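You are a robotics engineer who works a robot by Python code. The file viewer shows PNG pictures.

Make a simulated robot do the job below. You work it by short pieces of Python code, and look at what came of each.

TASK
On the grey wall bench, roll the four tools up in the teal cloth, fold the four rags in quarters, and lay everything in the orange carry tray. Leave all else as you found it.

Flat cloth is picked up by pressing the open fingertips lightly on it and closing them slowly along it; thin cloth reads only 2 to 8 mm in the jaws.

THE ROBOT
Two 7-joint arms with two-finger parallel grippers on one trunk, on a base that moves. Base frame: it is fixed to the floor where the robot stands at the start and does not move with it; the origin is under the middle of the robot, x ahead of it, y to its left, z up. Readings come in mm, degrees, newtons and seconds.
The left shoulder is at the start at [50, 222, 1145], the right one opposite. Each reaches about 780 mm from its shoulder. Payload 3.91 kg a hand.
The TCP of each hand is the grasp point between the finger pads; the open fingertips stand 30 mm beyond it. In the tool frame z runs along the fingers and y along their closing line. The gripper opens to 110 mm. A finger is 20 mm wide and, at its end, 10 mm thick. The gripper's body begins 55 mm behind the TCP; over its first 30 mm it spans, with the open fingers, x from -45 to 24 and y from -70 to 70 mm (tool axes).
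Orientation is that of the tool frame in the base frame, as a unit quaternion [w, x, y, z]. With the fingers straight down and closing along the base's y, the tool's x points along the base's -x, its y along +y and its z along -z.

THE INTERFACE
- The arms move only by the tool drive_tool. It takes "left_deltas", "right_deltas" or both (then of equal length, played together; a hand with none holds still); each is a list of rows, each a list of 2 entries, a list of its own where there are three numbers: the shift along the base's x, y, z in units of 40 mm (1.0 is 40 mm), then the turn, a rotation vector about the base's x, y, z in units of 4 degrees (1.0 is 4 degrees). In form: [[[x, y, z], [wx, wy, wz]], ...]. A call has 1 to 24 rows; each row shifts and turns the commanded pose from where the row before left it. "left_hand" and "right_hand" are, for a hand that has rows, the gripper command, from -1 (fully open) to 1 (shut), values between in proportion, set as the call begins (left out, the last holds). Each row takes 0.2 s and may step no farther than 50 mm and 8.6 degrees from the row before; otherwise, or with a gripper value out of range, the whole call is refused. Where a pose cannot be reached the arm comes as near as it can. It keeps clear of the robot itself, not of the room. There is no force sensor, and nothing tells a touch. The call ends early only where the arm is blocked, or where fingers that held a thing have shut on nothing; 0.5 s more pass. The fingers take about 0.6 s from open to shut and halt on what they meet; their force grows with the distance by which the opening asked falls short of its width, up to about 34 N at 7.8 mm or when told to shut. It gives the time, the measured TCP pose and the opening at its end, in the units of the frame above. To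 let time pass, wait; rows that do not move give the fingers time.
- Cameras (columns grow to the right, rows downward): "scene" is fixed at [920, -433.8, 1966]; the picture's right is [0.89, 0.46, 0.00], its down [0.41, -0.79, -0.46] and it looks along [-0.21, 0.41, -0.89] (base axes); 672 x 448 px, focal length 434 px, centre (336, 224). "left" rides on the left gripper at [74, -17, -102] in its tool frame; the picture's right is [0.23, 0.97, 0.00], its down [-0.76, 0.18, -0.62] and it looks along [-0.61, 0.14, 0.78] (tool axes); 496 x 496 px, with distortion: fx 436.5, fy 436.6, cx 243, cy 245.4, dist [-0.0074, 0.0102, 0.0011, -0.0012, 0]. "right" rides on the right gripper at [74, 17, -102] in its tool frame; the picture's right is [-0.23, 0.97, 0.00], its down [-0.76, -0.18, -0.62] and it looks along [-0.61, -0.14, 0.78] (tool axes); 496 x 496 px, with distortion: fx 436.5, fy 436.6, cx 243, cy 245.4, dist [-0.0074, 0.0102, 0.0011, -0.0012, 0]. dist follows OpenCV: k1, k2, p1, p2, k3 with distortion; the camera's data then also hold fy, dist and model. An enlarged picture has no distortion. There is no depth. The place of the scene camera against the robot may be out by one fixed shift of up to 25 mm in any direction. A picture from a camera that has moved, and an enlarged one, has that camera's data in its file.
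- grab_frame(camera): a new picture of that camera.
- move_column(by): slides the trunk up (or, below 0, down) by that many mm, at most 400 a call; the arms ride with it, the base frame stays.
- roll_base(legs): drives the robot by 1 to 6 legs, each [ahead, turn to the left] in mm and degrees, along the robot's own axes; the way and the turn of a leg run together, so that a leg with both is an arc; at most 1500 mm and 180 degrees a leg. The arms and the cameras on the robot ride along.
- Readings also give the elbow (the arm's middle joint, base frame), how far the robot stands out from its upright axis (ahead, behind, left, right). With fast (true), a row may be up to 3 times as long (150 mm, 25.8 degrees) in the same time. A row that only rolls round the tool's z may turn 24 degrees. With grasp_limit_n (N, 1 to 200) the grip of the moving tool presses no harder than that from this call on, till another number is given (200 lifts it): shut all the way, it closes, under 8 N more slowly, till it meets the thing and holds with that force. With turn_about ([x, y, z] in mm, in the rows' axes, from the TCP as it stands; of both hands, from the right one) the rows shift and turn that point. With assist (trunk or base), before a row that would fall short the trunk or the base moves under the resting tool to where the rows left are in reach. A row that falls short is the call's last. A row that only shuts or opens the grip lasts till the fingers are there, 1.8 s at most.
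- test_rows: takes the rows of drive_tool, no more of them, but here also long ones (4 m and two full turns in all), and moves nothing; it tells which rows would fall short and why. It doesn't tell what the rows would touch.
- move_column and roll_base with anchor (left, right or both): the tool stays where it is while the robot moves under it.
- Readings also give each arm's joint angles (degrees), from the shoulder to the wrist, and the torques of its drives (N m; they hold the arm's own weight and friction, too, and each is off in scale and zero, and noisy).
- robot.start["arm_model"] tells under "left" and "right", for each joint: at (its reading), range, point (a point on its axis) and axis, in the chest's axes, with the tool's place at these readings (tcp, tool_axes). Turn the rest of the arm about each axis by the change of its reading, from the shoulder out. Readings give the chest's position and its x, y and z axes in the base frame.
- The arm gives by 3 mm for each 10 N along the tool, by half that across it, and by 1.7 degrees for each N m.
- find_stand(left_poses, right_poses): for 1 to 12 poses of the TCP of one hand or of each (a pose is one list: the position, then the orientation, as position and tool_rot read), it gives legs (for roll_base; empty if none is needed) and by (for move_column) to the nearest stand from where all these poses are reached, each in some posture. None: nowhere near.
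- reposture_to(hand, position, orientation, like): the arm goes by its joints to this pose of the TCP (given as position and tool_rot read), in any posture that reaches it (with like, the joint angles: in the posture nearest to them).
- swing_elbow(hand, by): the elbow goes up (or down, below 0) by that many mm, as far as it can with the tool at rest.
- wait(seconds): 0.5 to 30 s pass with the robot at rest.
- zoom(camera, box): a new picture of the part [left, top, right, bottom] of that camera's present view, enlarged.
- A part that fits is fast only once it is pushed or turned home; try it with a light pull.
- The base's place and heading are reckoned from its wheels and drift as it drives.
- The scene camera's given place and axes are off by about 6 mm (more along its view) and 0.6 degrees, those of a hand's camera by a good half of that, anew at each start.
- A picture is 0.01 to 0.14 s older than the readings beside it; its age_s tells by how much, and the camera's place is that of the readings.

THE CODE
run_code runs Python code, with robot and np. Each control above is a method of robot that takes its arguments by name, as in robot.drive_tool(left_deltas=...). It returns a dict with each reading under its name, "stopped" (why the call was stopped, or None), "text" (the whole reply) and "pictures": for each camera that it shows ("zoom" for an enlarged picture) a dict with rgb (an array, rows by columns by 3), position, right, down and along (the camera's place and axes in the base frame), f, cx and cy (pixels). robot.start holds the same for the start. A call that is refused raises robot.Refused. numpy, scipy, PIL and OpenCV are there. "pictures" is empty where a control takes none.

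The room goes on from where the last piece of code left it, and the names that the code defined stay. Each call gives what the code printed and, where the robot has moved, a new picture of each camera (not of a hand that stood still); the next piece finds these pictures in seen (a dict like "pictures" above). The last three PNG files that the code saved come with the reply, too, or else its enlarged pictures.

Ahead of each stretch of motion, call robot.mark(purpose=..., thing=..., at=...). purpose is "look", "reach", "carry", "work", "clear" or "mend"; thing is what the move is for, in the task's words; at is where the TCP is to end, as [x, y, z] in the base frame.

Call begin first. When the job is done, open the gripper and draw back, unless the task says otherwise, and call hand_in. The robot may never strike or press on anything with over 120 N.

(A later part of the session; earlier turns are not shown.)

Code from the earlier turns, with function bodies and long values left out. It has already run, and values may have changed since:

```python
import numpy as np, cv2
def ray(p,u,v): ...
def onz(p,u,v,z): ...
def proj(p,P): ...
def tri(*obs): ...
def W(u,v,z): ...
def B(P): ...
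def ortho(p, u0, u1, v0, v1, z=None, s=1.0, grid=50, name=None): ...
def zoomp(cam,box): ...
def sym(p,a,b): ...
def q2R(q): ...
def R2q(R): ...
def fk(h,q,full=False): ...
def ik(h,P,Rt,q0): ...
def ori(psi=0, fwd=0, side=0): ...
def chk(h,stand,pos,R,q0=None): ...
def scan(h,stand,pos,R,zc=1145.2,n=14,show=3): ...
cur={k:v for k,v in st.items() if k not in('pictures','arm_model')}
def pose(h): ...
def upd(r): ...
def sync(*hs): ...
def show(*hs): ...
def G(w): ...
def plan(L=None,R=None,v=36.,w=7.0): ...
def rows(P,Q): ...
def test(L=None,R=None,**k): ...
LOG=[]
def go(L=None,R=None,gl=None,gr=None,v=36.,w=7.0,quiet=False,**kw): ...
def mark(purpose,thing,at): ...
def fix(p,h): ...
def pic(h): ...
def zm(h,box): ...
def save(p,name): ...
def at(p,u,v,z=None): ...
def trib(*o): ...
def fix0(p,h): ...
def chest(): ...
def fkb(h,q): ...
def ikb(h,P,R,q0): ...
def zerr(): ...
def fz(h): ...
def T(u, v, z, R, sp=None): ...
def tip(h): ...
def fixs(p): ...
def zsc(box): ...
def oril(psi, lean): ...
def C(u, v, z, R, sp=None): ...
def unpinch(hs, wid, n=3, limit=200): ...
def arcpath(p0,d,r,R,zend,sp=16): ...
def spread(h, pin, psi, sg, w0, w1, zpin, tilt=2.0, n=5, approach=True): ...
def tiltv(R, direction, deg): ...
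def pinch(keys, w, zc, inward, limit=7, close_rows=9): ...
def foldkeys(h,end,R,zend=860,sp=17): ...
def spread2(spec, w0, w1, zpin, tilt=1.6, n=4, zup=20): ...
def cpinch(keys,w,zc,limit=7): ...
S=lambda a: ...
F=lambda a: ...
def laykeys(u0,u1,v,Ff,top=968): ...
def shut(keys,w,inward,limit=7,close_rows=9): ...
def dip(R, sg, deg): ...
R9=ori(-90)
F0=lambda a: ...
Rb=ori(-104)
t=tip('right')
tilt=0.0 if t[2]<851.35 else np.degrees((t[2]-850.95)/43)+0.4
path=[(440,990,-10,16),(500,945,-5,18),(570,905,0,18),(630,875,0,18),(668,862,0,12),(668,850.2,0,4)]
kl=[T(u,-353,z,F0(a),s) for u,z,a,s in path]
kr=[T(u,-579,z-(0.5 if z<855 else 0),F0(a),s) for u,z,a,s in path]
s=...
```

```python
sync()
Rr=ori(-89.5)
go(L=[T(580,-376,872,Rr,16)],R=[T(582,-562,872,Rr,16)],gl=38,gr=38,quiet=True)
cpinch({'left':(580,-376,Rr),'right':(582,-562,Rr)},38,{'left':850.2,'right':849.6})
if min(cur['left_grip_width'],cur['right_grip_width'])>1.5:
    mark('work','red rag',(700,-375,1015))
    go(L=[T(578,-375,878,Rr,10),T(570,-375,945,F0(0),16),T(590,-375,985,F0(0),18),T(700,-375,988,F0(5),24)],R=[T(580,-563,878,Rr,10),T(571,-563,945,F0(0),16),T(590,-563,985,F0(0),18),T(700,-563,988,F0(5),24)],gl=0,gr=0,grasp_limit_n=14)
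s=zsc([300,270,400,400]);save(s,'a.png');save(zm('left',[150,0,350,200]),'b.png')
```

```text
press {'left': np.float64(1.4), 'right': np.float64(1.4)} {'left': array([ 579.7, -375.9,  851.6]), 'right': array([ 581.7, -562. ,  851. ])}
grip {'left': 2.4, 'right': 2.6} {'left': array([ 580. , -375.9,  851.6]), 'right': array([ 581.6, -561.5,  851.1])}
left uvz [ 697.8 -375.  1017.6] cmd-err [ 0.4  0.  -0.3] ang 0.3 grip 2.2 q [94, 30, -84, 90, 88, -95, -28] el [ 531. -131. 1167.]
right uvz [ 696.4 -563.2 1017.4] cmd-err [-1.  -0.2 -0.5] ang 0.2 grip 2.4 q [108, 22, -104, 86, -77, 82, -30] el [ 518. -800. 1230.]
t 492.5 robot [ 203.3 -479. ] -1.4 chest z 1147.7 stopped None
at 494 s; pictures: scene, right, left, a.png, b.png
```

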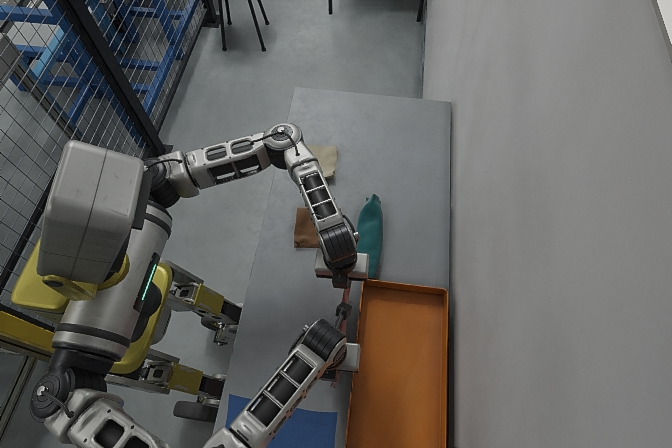

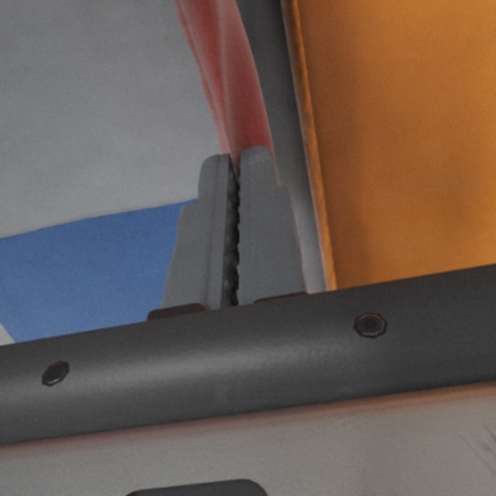

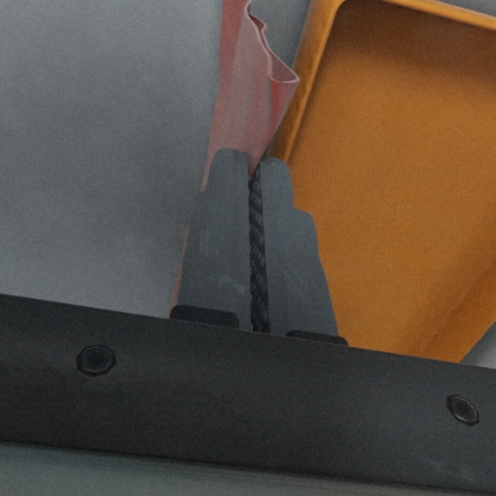

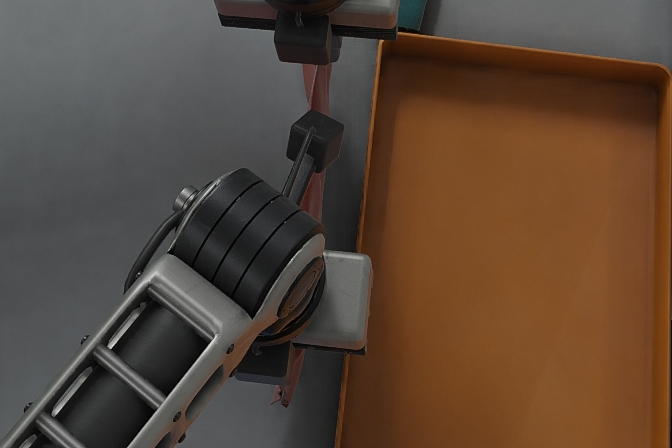

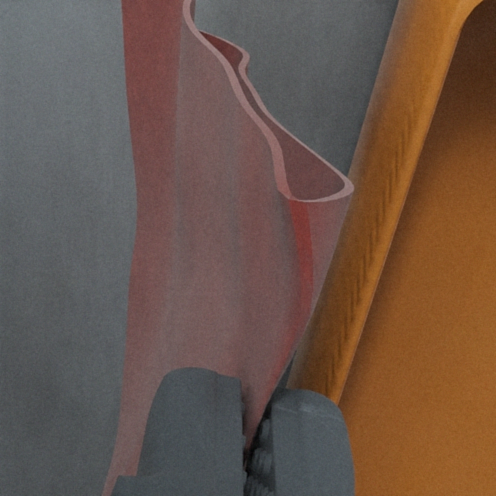

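```python
s=zsc([318,365,352,395]);save(s,'a.png')
```

```text
at 494 s; pictures: a.png
```

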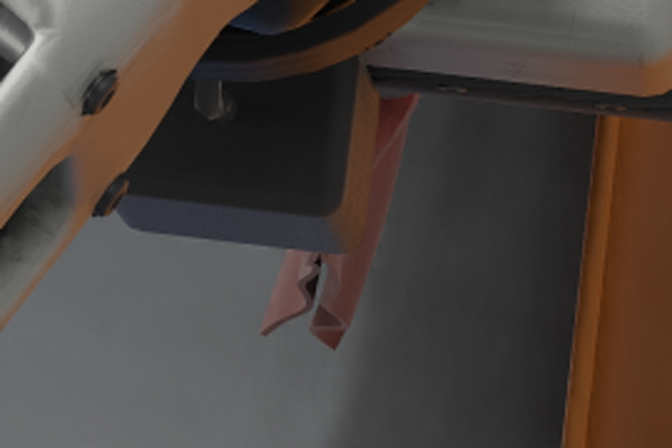

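```python
mark('work','red rag',(538,-375,886))
kl=[T(715,-375,978,F0(6),12)]+laykeys(715,555,-375,F0);kr=[T(715,-563,978,F0(6),12)]+laykeys(715,555,-563,F0)
if 'every row' in test(L=kl,R=kr)['text']:
    go(L=kl,R=kr,gl=0,gr=0,grasp_limit_n=14)
    s=zsc([240,265,360,405]);save(s,'a.png');ortho(s,480,740,-650,-310,z=852,s=2.5,name='c.png')
```

```text
18 rows: every row is in reach
left uvz [ 538.  -375.   885.9] cmd-err [ 0.2 -0.   0.3] ang 0.3 grip 2.2 q [77, 36, -108, 141, 31, -95, 21] el [ 509. -101. 1087.]
right uvz [ 536.6 -562.9  885.4] cmd-err [-1.2  0.1 -0.2] ang 0.4 grip 2.4 q [98, 21, -125, 138, -140, 82, 37] el [ 531. -797. 1177.]
t 498.5 robot [ 203.4 -478.9] -1.4 chest z 1147.8 stopped None
at 498 s; pictures: scene, right, left, a.png, c.png
```

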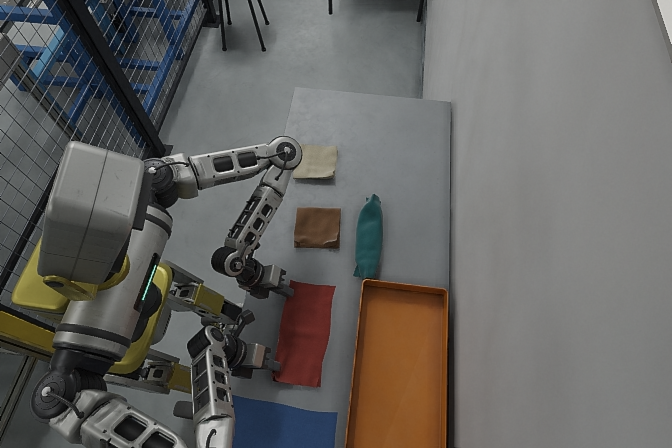

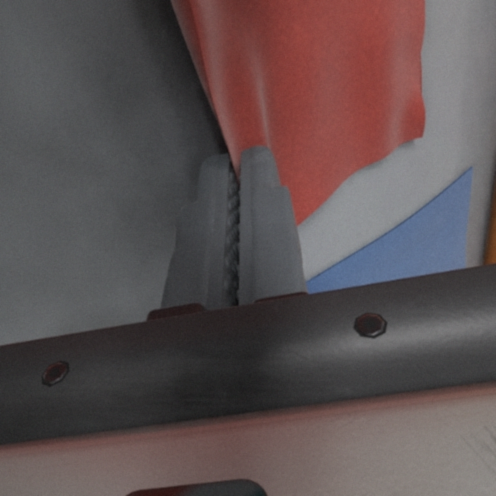

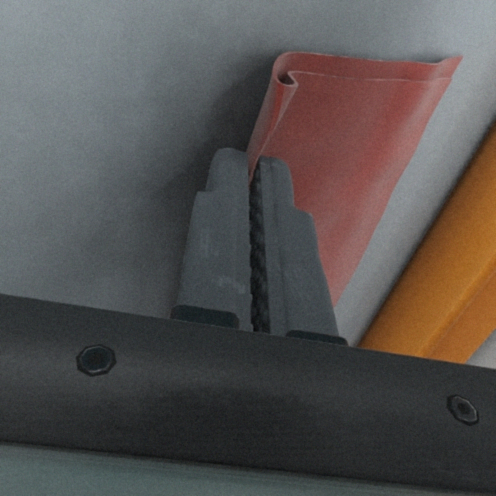

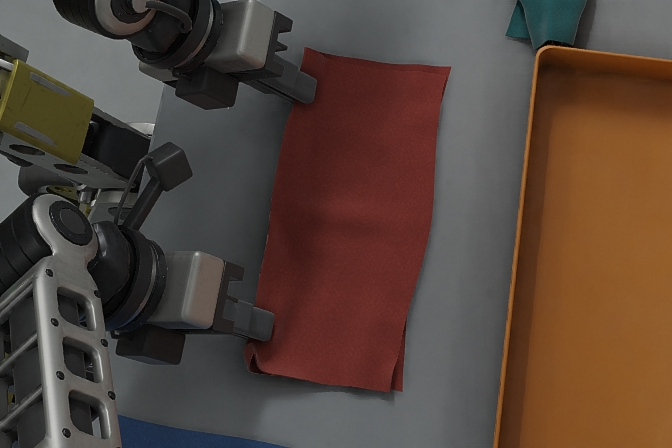

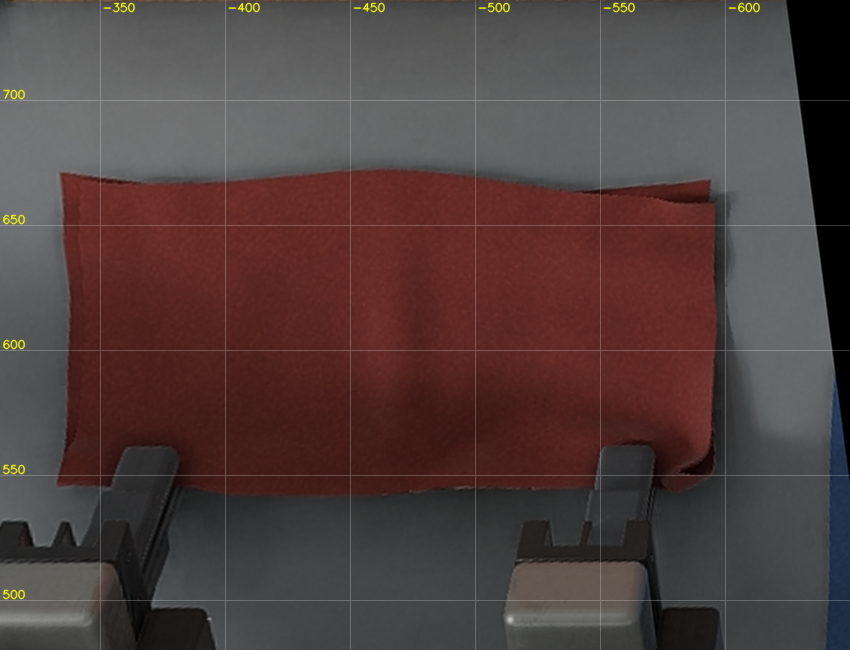

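```python
mark('clear','red rag',(520,-375,920))
go(L=[T(548,-375,871,F0(33),4)],R=[T(548,-563,871,F0(33),4)],gl=34,gr=34,grasp_limit_n=200,quiet=True)
kl=[T(527,-375,893,F0(24),14),T(545,-398,930,ori(-60,8),26),T(600,-465,915,ori(0))]
kr=[T(527,-563,893,F0(24),14),T(545,-650,950,ori(-91,8),30),T(583,-862,950,ori(-91))]
mark('reach','red rag',(603,-466,880))
go(L=kl,R=kr,gl=38,gr=38)
q=pic('left');ortho(q,480,740,-650,-310,z=852,s=2.5,name='a.png')
s=zsc([240,265,360,405]);ortho(s,480,740,-650,-310,z=852,s=2.5,name='c.png')
```

```text
left uvz [ 600.7 -465.2  944.6] cmd-err [ 0.7 -0.2 -0.4] ang 0.6 grip 38.2 q [79, 18, -80, 101, 81, -99, 83] el [ 546. -186. 1096.]
right uvz [ 581.6 -862.7  978.9] cmd-err [-1.4 -0.7 -1.1] ang 0.4 grip 38.4 q [117, 77, -116, 110, -84, 88, -60] el [ 321. -987. 1177.]
t 503.3 robot [ 203.3 -479. ] -1.4 chest z 1147.7 stopped None
at 503 s; pictures: scene, right, left, a.png, c.png
```

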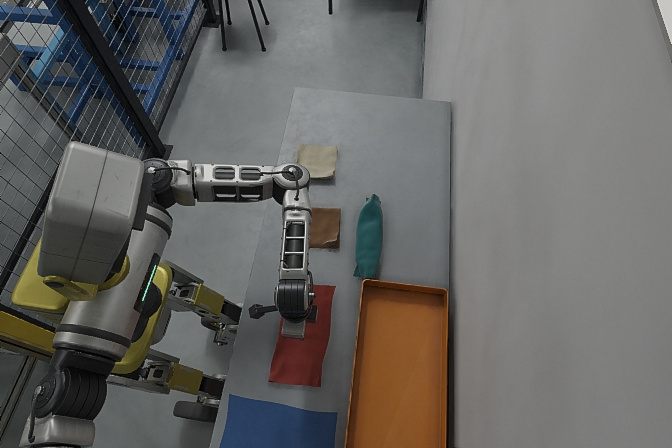

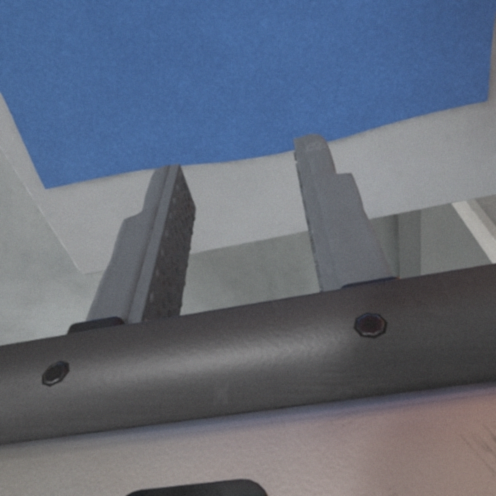

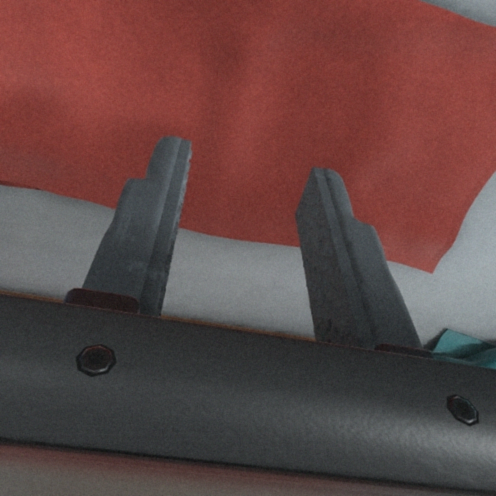

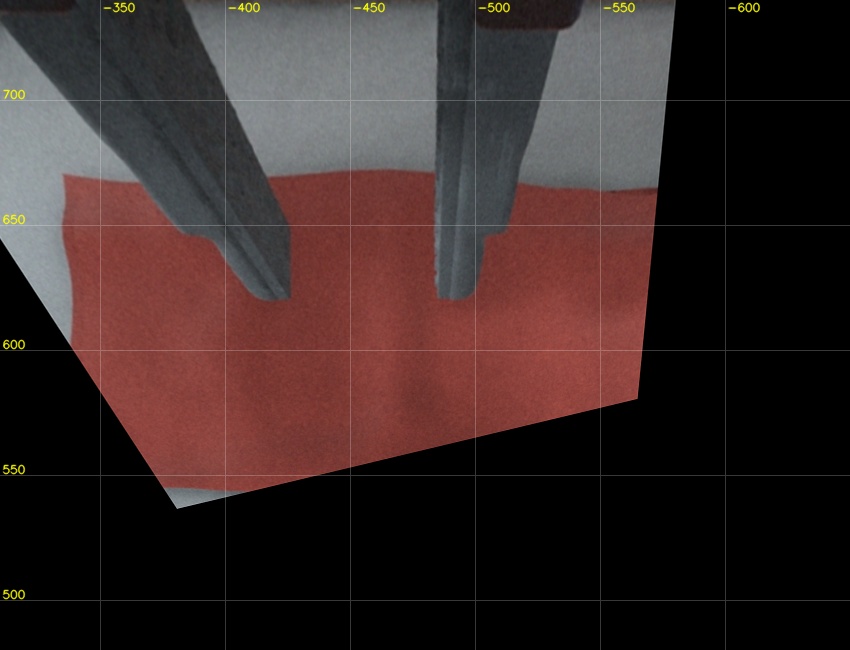

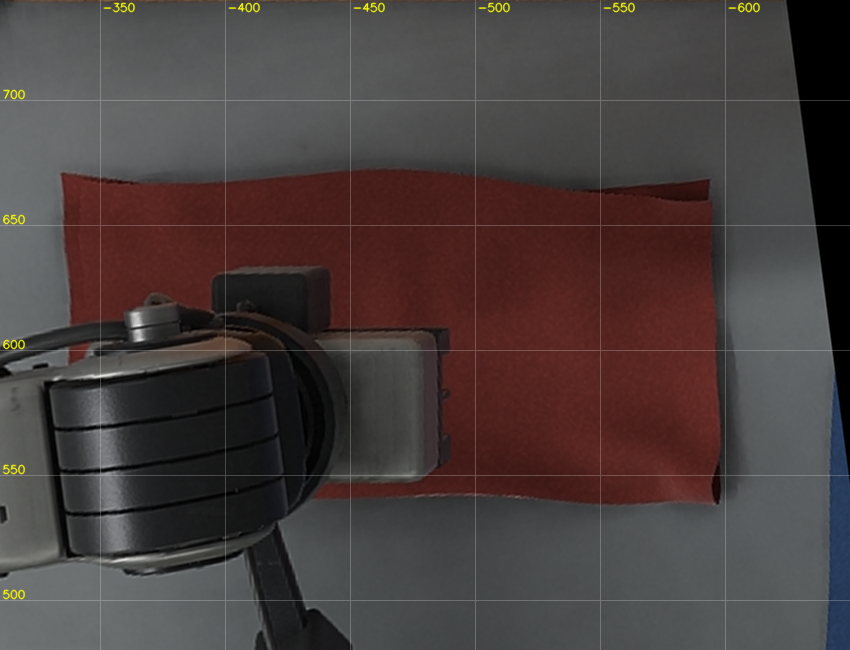

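```python
sync('left');RL=ori(0)
go(L=[T(608,-467.5,860,RL,20),T(608,-467.5,848.8,RL,4)],gl=38,grasp_limit_n=200,quiet=True);print(tip('left'))
go(L=[(None,None)],gl=0,grasp_limit_n=7,quiet=True);print(cur['left_grip_width'])
if cur['left_grip_width']>6: go(L=[(None,None)],gl=0,grasp_limit_n=12,quiet=True);print(cur['left_grip_width'])
s=zsc([290,300,345,360]);save(s,'b.png')
s=zsc([240,265,360,405]);ortho(s,480,740,-650,-310,z=852,s=2.5,name='c.png')
```

```text
[ 608.6 -467.6  852.2]
2.9
at 508 s; pictures: scene, left, b.png, c.png
```

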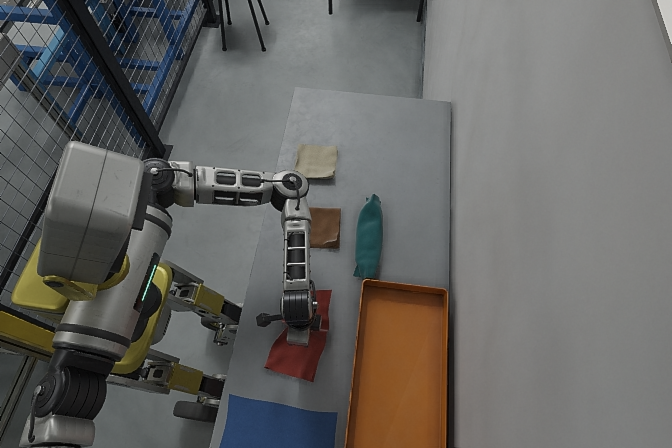

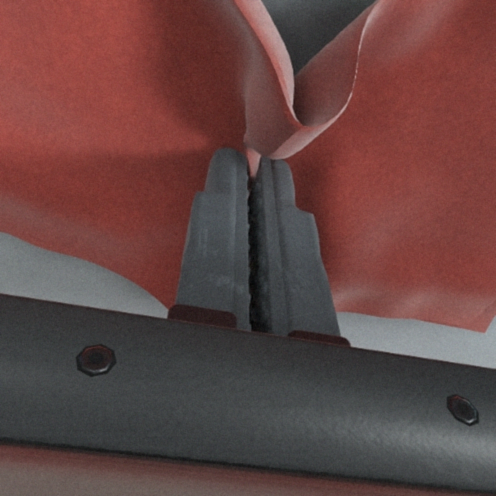

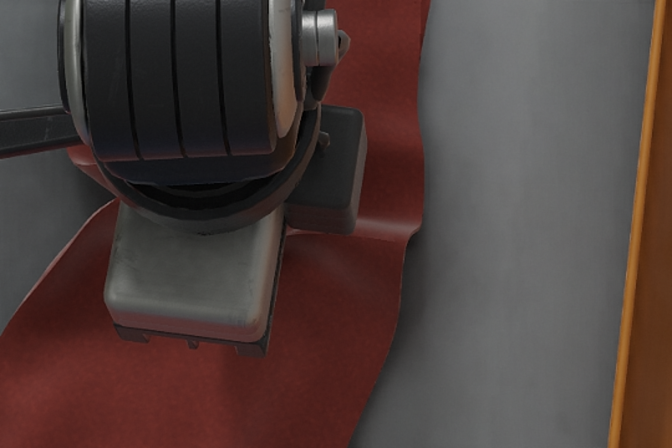

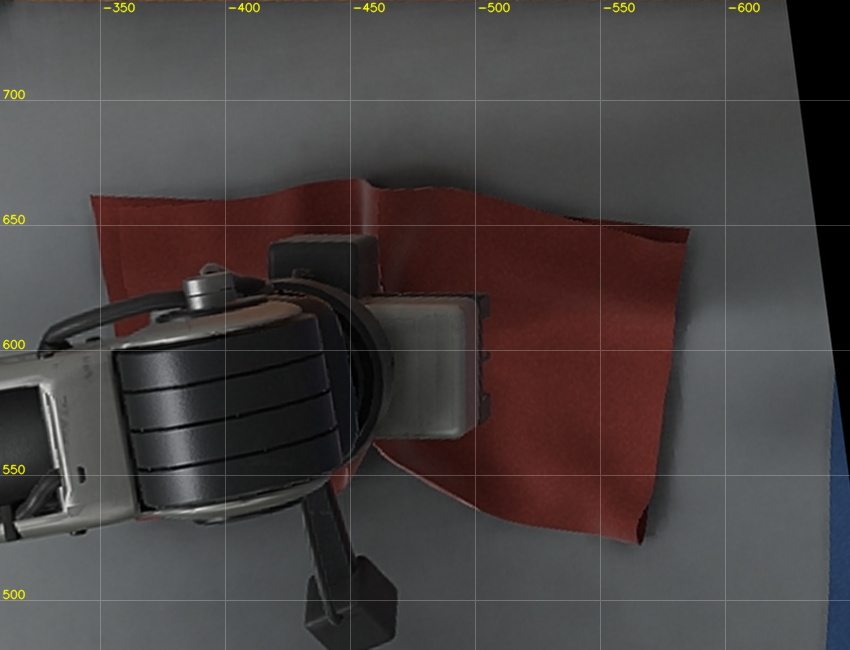

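```python
show('left')
mark('work','red rag',(608,-467,1015))
go(L=[T(608,-467.5,853,RL,3),T(608,-467.5,900,RL,10)],gl=0,grasp_limit_n=14,quiet=True);print(cur['left_grip_width'])
s=zsc([260,290,350,380]);save(s,'b.png');ortho(s,500,720,-600,-330,z=852,s=3,name='c.png')
```

```text
left uvz [ 608.5 -467.8  882.3] cmd-err [ 0.5 -0.3  3.5] ang 0.7 grip 2.9 q [73, 18, -84, 98, 74, -92, 80] el [ 539. -186. 1065.]
t 507.6 robot [ 203.4 -478.9] -1.4 chest z 1147.7 stopped None
3.1
at 509 s; pictures: scene, left, b.png, c.png
```

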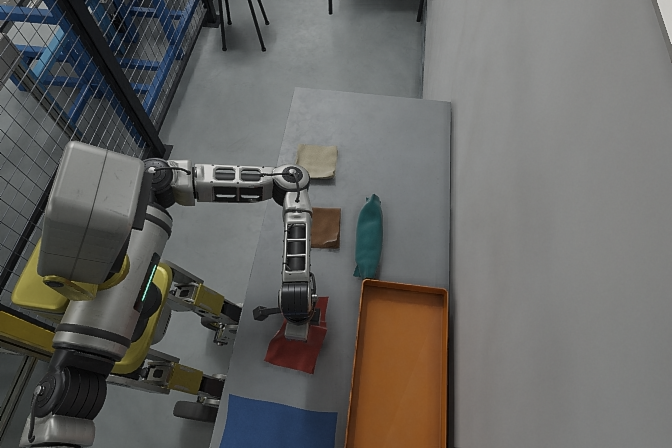

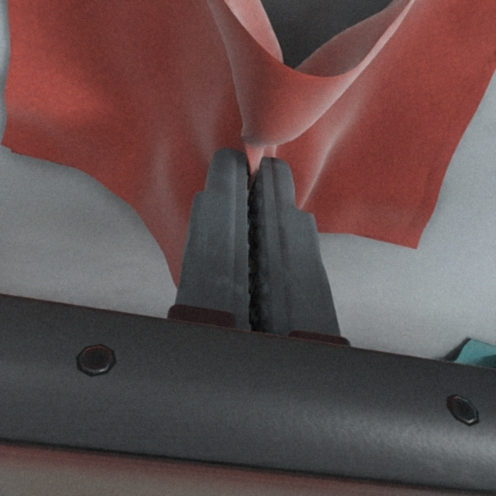

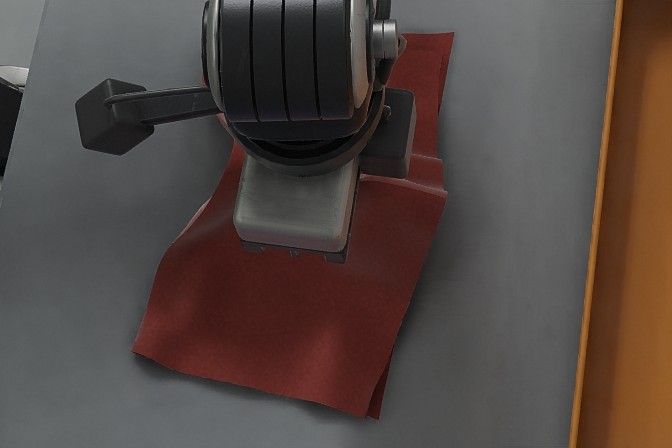

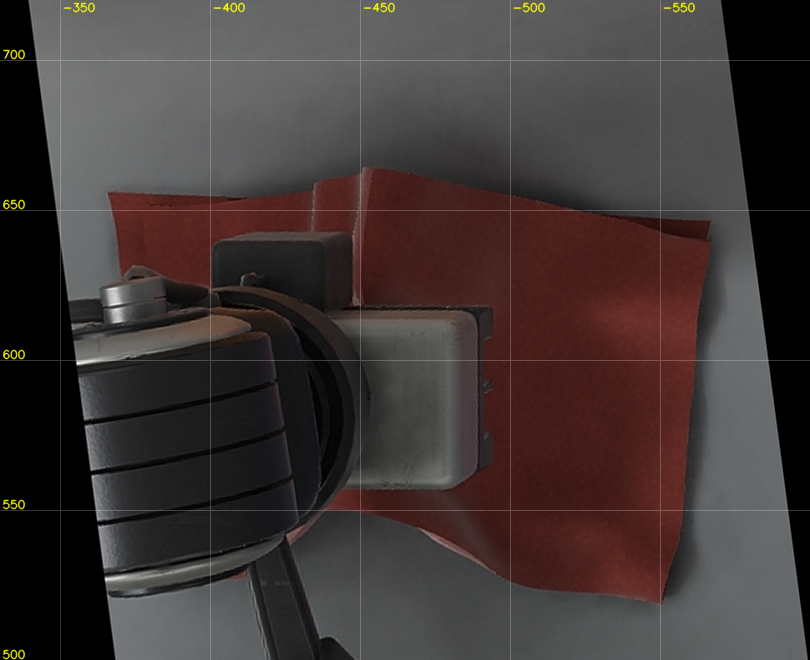

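```python
go(L=[T(608,-468,935,RL,12)],gl=0,quiet=True);print(cur['left_grip_width'])
s=zsc([260,290,350,380]);save(s,'a.png')
```

```text
3.1
at 511 s; pictures: scene, left, a.png
```

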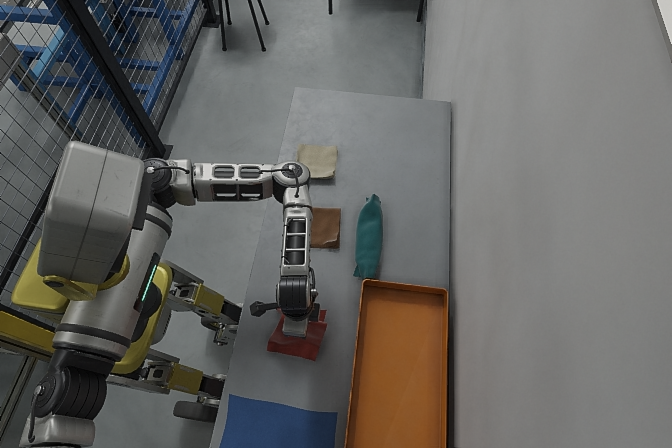

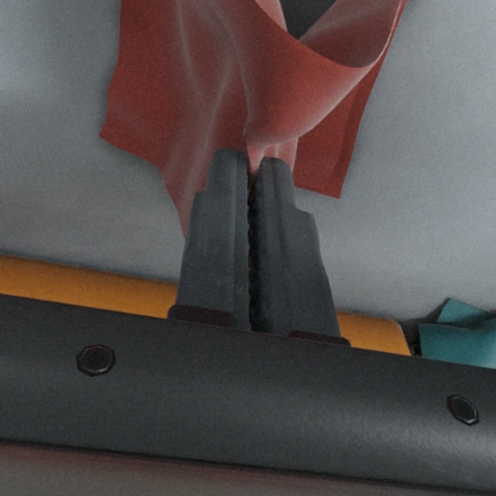

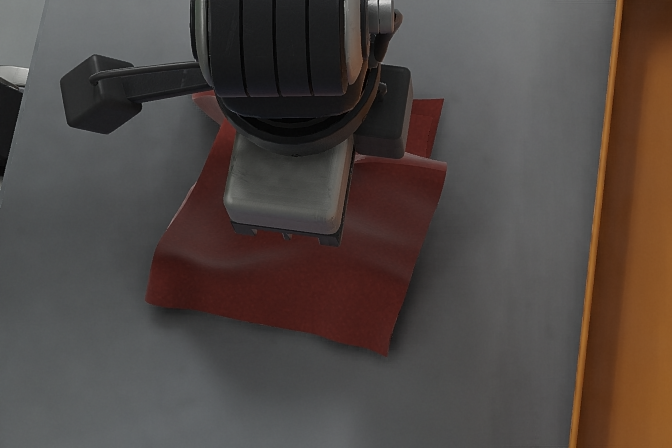

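```python
go(L=[T(608,-478,988,RL,14)],gl=0,quiet=True);print(cur['left_grip_width'])
s=zsc([260,290,350,380]);save(s,'a.png')
```

```text
3.1
at 512 s; pictures: scene, left, a.png
```

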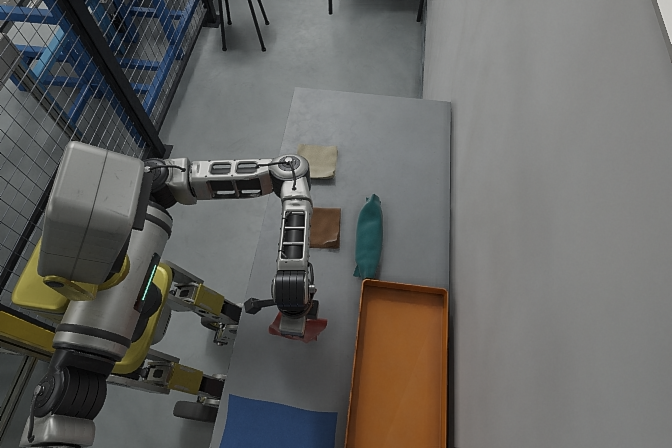

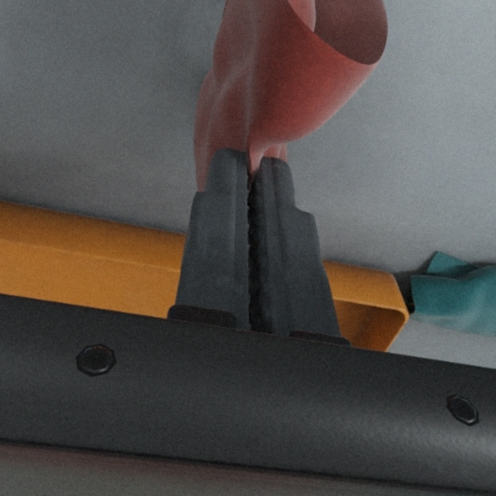

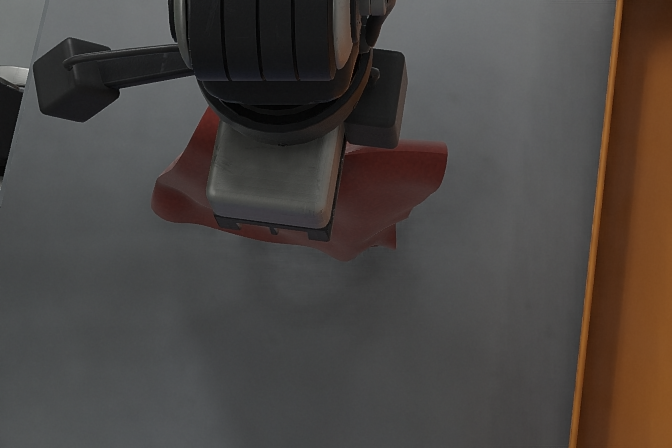

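```python
def layv(u,v0,v1,psi=0,top=970,zend=862,lean=35,fwd=0):
    L=v1-v0;sg=-np.sign(L);S=lambda a:ori(psi,fwd,sg*a*lean/35)
    d=zend-862
    return [T(u,v0+0.03*L,top+d,S(8),12),T(u,v0+0.27*L,top-12+d,S(16),14),T(u,v0+0.48*L,top-33+d,S(24),16),T(u,v0+0.68*L,top-61+d,S(31),16),T(u,v0+0.85*L,879+d,S(35),14),T(u,v1,zend,S(35),10)]
ks=layv(608,-478,-305)
if 'every row' in test(L=ks)['text']:
    mark('work','red rag',(608,-288,887))
    go(L=ks,gl=0,grasp_limit_n=14)
    s=zsc([260,250,370,360]);save(s,'a.png');ortho(s,500,720,-480,-240,z=853,s=3,name='c.png')
```

```text
18 rows: every row is in reach
left uvz [ 608.8 -287.4  886.6] cmd-err [0.8 0.4 0. ] ang 0.7 grip 2.9 q [53, 65, -65, 110, 100, -63, 35] el [ 385.    5. 1068.]
t 517.2 robot [ 203.3 -479. ] -1.4 chest z 1147.7 stopped None
at 517 s; pictures: scene, left, a.png, c.png
```

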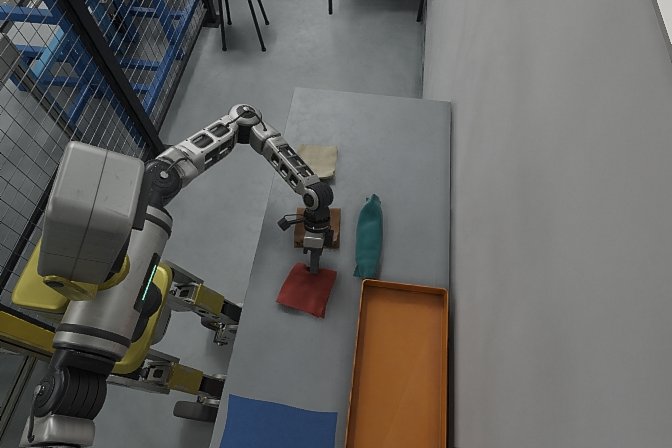

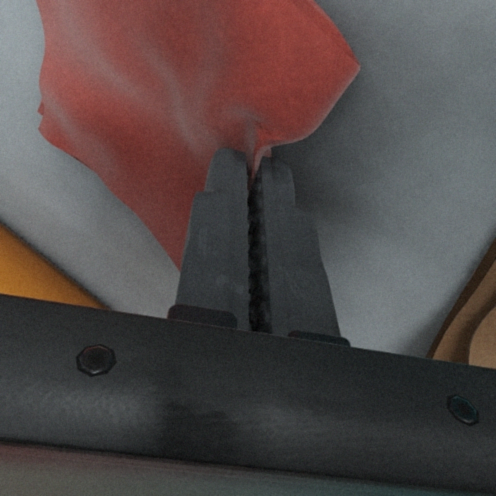

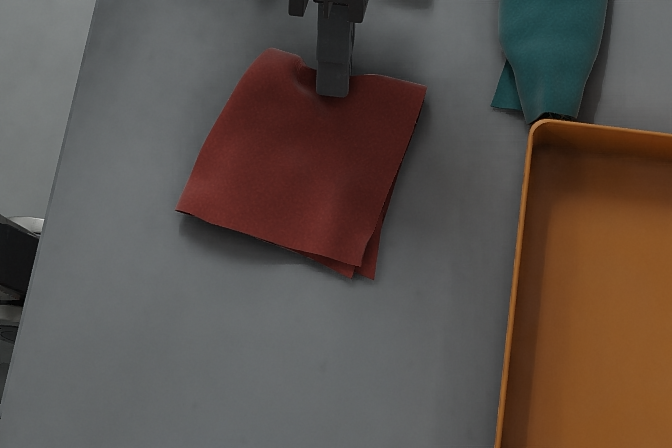

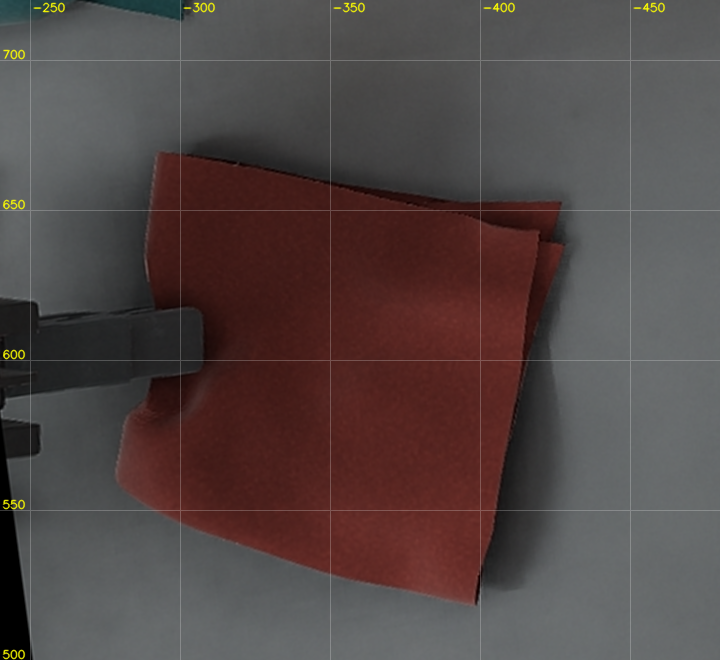

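```python
mark('clear','red rag',(608,-260,935))
go(L=[T(608,-298,872,ori(0,0,-35),4)],gl=34,grasp_limit_n=200,quiet=True)
sync('right');Rr=ori(-91)
kl=[T(608,-275,897,ori(0,0,-33),14),T(600,-330,950,ori(-25,0,-15),28),T(584,-600,945,ori(-80,0,0)),T(584,-677,915,Rr,28)]
kr=[(None,None),(None,None),T(581,-865,940,Rr),T(580.5,-865,915,Rr)]
dl=[T(584,-677,852,Rr),T(715,-600,988,F(5))]+laykeys(715,565,-600,F);dr=[T(580.5,-865,852,Rr),T(711.5,-788,988,F(5))]+laykeys(711.5,561.5,-788,F)
r=test(L=kl+dl,R=kr+dr)
if 'every row' in r['text']:
    mark('reach','blue rag',(584,-677,945))
    go(L=kl,R=kr,gl=38,gr=38)
    q=pic('left');p=pic('right')
    ortho(q,420,760,-950,-600,z=851,s=2,name='a.png');ortho(p,420,760,-1000,-750,z=851,s=2,name='b.png')
    s=zsc([260,250,370,360]);ortho(s,500,720,-480,-240,z=853,s=3,name='c.png')
```

```text
42 rows: every row is in reach
left uvz [ 584.5 -677.4  945.3] cmd-err [ 0.5 -0.4  0.3] ang 0.4 grip 37.9 q [83, -23, -84, 58, 80, -94, -10] el [ 522. -395. 1118.]
right uvz [ 580.5 -865.2  944.5] cmd-err [-0.  -0.2 -0.5] ang 0.2 grip 38.4 q [114, 78, -120, 110, -87, 82, -60] el [ 322. -988. 1171.]
t 522.6 robot [ 203.4 -478.9] -1.4 chest z 1146.8 stopped None
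at 523 s; pictures: scene, right, left, a.png, b.png, c.png
```

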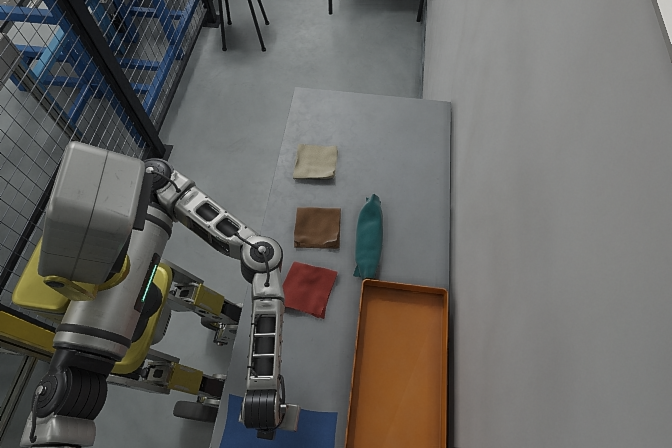

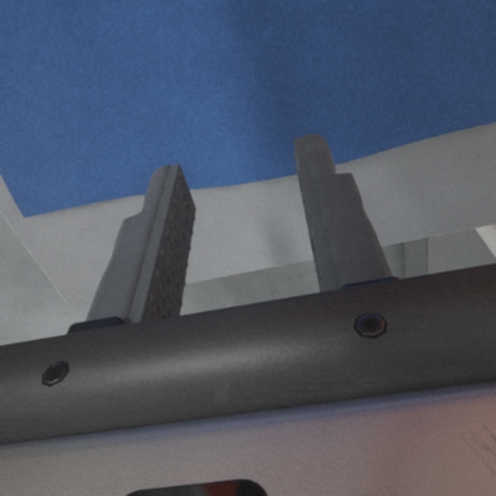

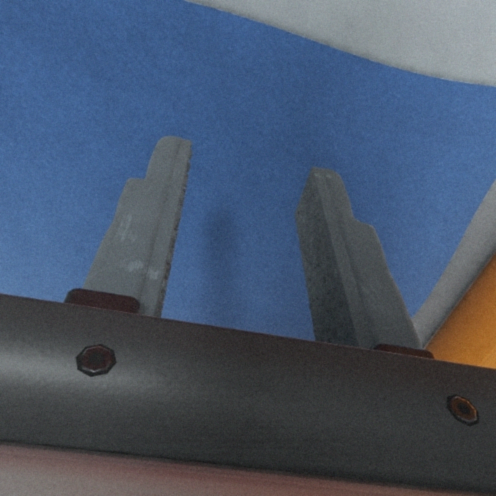

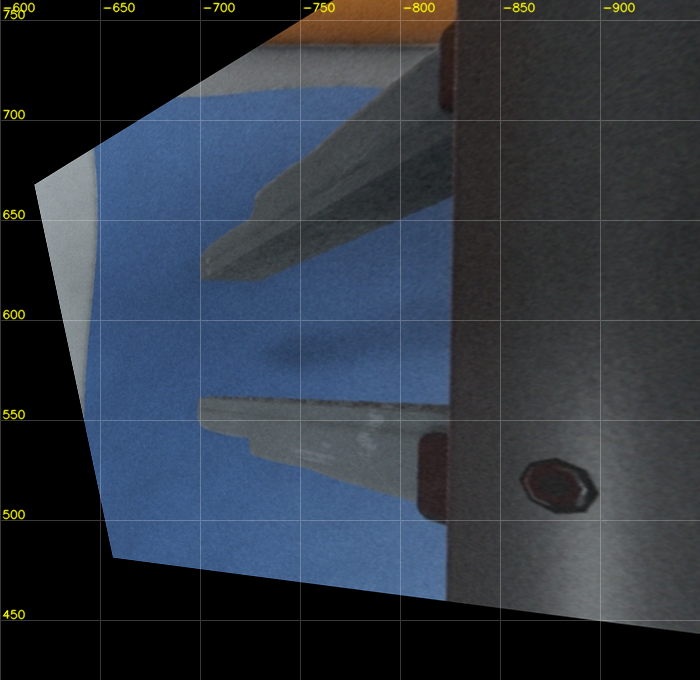

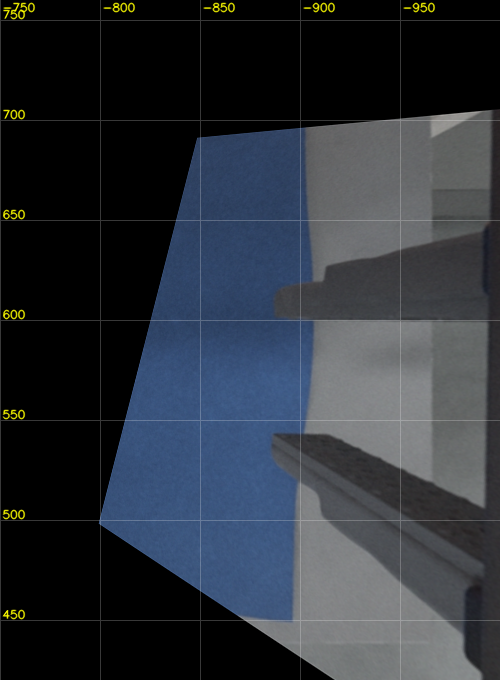

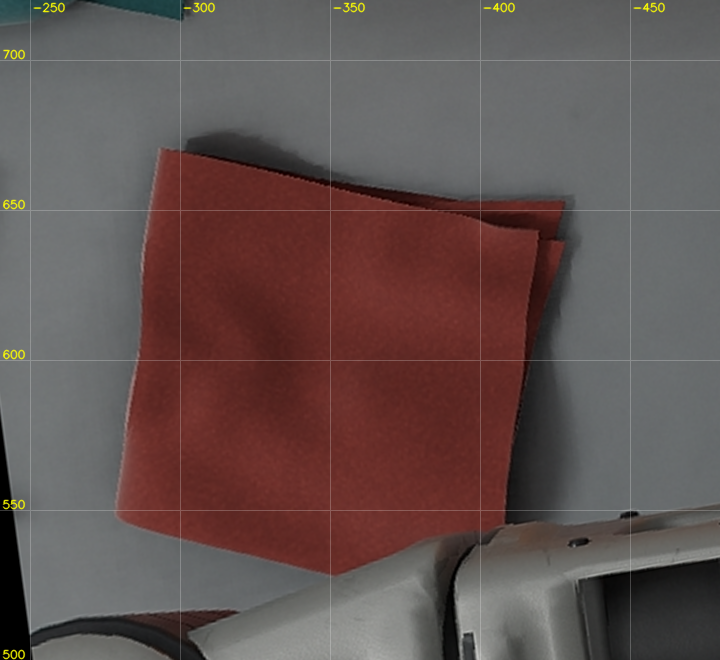

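```python
sync()
mark('reach','blue rag',(584,-679,881))
go(L=[T(584,-679,872,Rr,20)],R=[T(580.5,-866,872,Rr,20)],gl=38,gr=38,quiet=True)
cpinch({'left':(584,-679,Rr),'right':(580.5,-866,Rr)},38,{'left':850.1,'right':849.5})
if min(cur['left_grip_width'],cur['right_grip_width'])>1.5:
    mark('work','blue rag',(712,-600,1015))
    go(L=[T(588,-679,878,Rr,10),T(615,-672,955,F(2),20),T(665,-630,985,F(4),20),T(715,-600,985,F(5),16)],R=[T(584.5,-866,878,Rr,10),T(611.5,-859,955,F(2),20),T(661.5,-817,985,F(4),20),T(711.5,-787,985,F(5),16)],gl=0,gr=0,grasp_limit_n=14)
```

```text
press {'left': np.float64(13.6), 'right': np.float64(7.8)} {'left': array([ 584.7, -677.8,  863.7]), 'right': array([ 580.3, -866.2,  857.3])}
grip {'left': 0.0, 'right': 0.0} {'left': array([ 584.8, -677.6,  863.7]), 'right': array([ 580.1, -866.2,  857.3])}
at 527 s; pictures: scene, right, left
```

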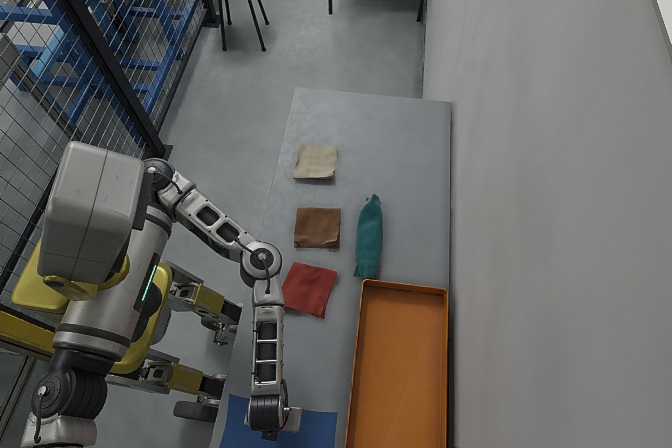

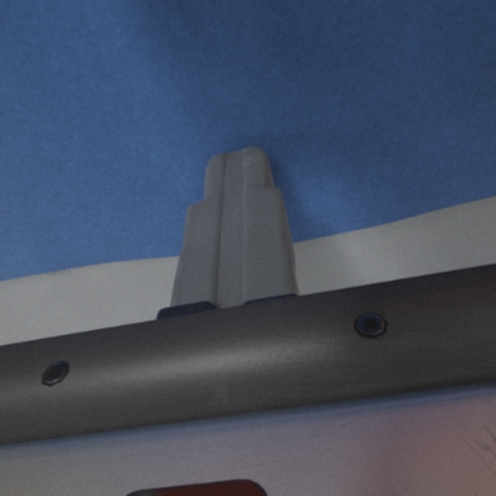

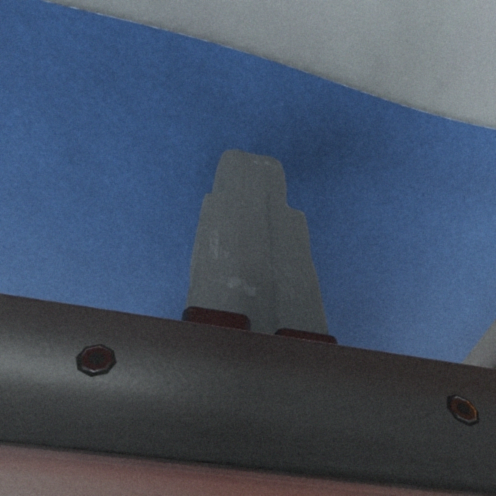

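```python
for t in LOG[-3:]: print(t[:900]);print('---')
show()
```

```text
time: 523.7
left_position: [781.0, -438.2, 901.8]
left_tool_rot: [0.001, 0.579, 0.816, -0.002]
left_grip_width: 37.9
left_joint angles: [79.3, -23.4, -88.4, 55.9, 78.8, -89.1, -10.2]
left_joint torques: [10.24, -1.83, 3.8, 0.31, -0.06, -0.03, -0.08]
left_elbow: [622.0, -196.0, 1099.0]
right_position: [841.3, -615.5, 902.0]
right_tool_rot: [0.0, 0.579, 0.816, 0.001]
right_grip_width: 38.4
right_joint angles: [108.7, 76.5, -122.3, 108.6, -90.4, 75.2, -59.7]
right_joint torques: [10.58, -2.2, 4.56, 0.8, -0.08, 0.04, 0.04]
right_elbow: [645.0, -815.0, 1165.0]
left joints allow a turn about the tool's z of: [160.0, -180.0]
right joints allow a turn about the tool's z of: [230.0, -110.0]
trunk travel left (down, up): [-390.0, 93.0]
robot x, y, heading: [354.9, -380.6, 18.6]
stands out: [440.0, 290.0, 290.0, 570.0]
chest position: [355.4, -376.8, 1148.0]
chest axes: [[0.9476, 0.3195, 0.0], [-0.
---
time: 524.4
left_position: [781.3, -436.8, 893.7]
left_tool_rot: [0.001, 0.579, 0.816, -0.002]
left_grip_width: 37.9
left_joint angles: [78.4, -23.2, -89.0, 55.7, 78.2, -88.4, -10.4]
left_joint torques: [10.6, -1.1, 3.7, 0.38, 0.01, 0.0, -0.06]
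left_elbow: [622.0, -196.0, 1095.0]
left hand out of reach, approached as far as the arm can: row 2 (row 2: joint 2 at its end (1 is at the shoulder); short by 7.0 mm and 0.0 degrees)
right_position: [841.5, -615.5, 887.3]
right_tool_rot: [0.0, 0.579, 0.816, 0.001]
right_grip_width: 38.4
right_joint angles: [106.6, 75.9, -122.9, 108.0, -91.4, 72.7, -59.5]
right_joint torques: [9.88, -1.76, 4.34, 1.04, -0.15, -0.07, 0.05]
right_elbow: [648.0, -813.0, 1163.0]
left joints allow a turn about the tool's z of: [160.0, -180.0]
right joints allow a turn about the tool's z of: [230.0, -110.0]
trunk travel left (down, up): [-390.0, 93.0]
robot x, y, heading
---
time: 527.0
left_position: [781.3, -436.6, 893.7]
left_tool_rot: [0.001, 0.579, 0.816, -0.002]
left_grip_width: 0.0
left_joint angles: [78.4, -23.2, -89.0, 55.7, 78.2, -88.4, -10.4]
left_joint torques: [10.51, -1.74, 3.71, 0.33, -0.05, -0.02, -0.09]
left_elbow: [622.0, -196.0, 1095.0]
right_position: [841.3, -615.6, 887.3]
right_tool_rot: [0.0, 0.579, 0.816, 0.001]
right_grip_width: 0.0
right_joint angles: [106.6, 75.9, -122.9, 108.0, -91.4, 72.7, -59.5]
right_joint torques: [10.18, -2.34, 4.53, 0.72, -0.02, -0.02, 0.02]
right_elbow: [648.0, -813.0, 1163.0]
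left joints allow a turn about the tool's z of: [160.0, -180.0]
right joints allow a turn about the tool's z of: [230.0, -110.0]
trunk travel left (down, up): [-390.0, 93.0]
robot x, y, heading: [354.9, -380.6, 18.6]
stands out: [440.0, 290.0, 290.0, 570.0]
chest position: [355.4, -376.8, 1148.0]
chest axes: [[0.9476, 0.3196, 0.0], [-
---
left uvz [ 584.9 -677.5  893.7] cmd-err [ 0.9  1.5 13.6] ang 0.4 grip 0.0 q [78, -23, -89, 56, 78, -88, -10] el [ 517. -397. 1095.]
right uvz [ 580.  -866.2  887.3] cmd-err [-0.5 -0.2  7.8] ang 0.3 grip 0.0 q [107, 76, -123, 108, -91, 73, -60] el [ 331. -986. 1163.]
t 527.0 robot [ 203.3 -479. ] -1.4 chest z 1148.0 stopped None
at 527 s; pictures: none, as the robot has not moved
```

```python
_go=go
def go(*a,**k):
    n=len(LOG);r=_go(*a,**k)
    for t in LOG[n:]:
        if 'out of reach' in t:
            print([l for l in t.split('\n') if 'out of reach' in l]);sync();raise RuntimeError('short')
    return r
sync()
kl=[T(583.5,-663,868,Rr,8)];kr=[T(580,-878,868,Rr,8)]
r=test(L=kl+[T(583.5,-663,849,Rr,5)],R=kr+[T(580,-878,849,Rr,5)])
if 'every row' in r['text']:
    mark('reach','blue rag',(583.5,-663,881))
    go(L=kl,R=kr,gl=38,gr=38,grasp_limit_n=200,quiet=True)
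    cpinch({'left':(583.5,-663,Rr),'right':(580,-878,Rr)},38,{'left':850.0,'right':849.4})
```

```text
6 rows: every row is in reach
press {'left': np.float64(1.8), 'right': np.float64(1.8)} {'left': array([ 583.2, -662.9,  851.8]), 'right': array([ 580.7, -877.2,  851.2])}
grip {'left': 2.6, 'right': 2.4} {'left': array([ 582.9, -663.5,  851.8]), 'right': array([ 580.7, -877. ,  851.1])}
at 532 s; pictures: scene, right, left
```

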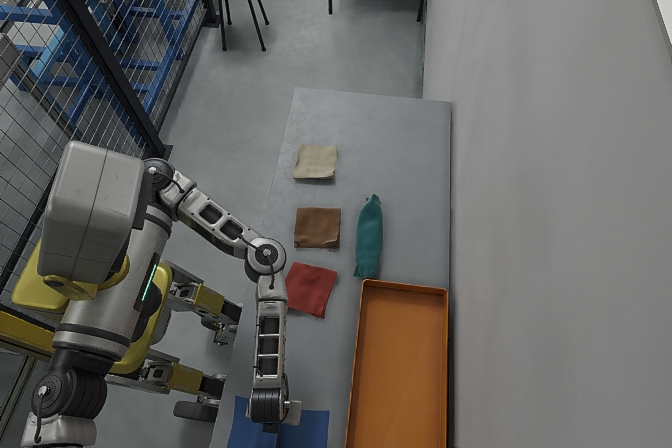

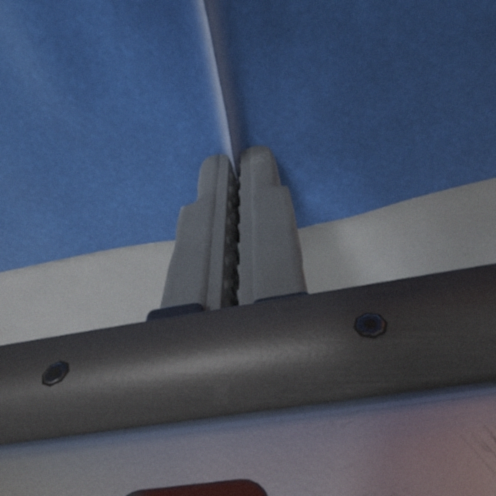

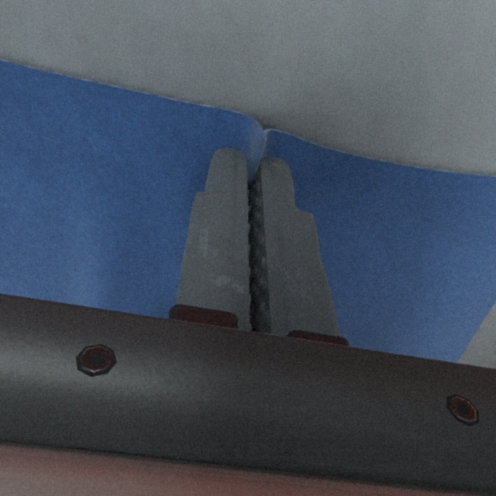

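```python
ul=[T(587,-662,878,Rr,10),T(605,-650,955,F(2),20),T(650,-590,985,F(4),24),T(718,-500,985,F(5),22)]
ur=[T(583.5,-877,878,Rr,10),T(601.5,-865,955,F(2),20),T(646.5,-805,985,F(4),24),T(714.5,-715,985,F(5),22)]
F33=lambda a:F(a*33/35)
ll=laykeys(720,575,-500,F33);lr=laykeys(716.5,571.5,-715,F33)
if 'every row' in test(L=ul+ll,R=ur+lr)['text']:
    mark('work','blue rag',(715,-500,1015))
    go(L=ul,R=ur,gl=0,gr=0,grasp_limit_n=14)
```

```text
31 rows: every row is in reach
left uvz [ 715.3 -500.3 1015. ] cmd-err [-0.1 -0.3  0.1] ang 0.2 grip 2.4 q [89, 5, -77, 69, 80, -100, -27] el [ 559. -254. 1147.]
right uvz [ 712.1 -714.1 1014.7] cmd-err [ 0.2  0.9 -0.2] ang 0.4 grip 2.4 q [111, 42, -111, 88, -77, 81, -48] el [ 467. -887. 1226.]
t 536.1 robot [ 203.4 -478.9] -1.4 chest z 1146.8 stopped None
at 536 s; pictures: scene, right, left
```

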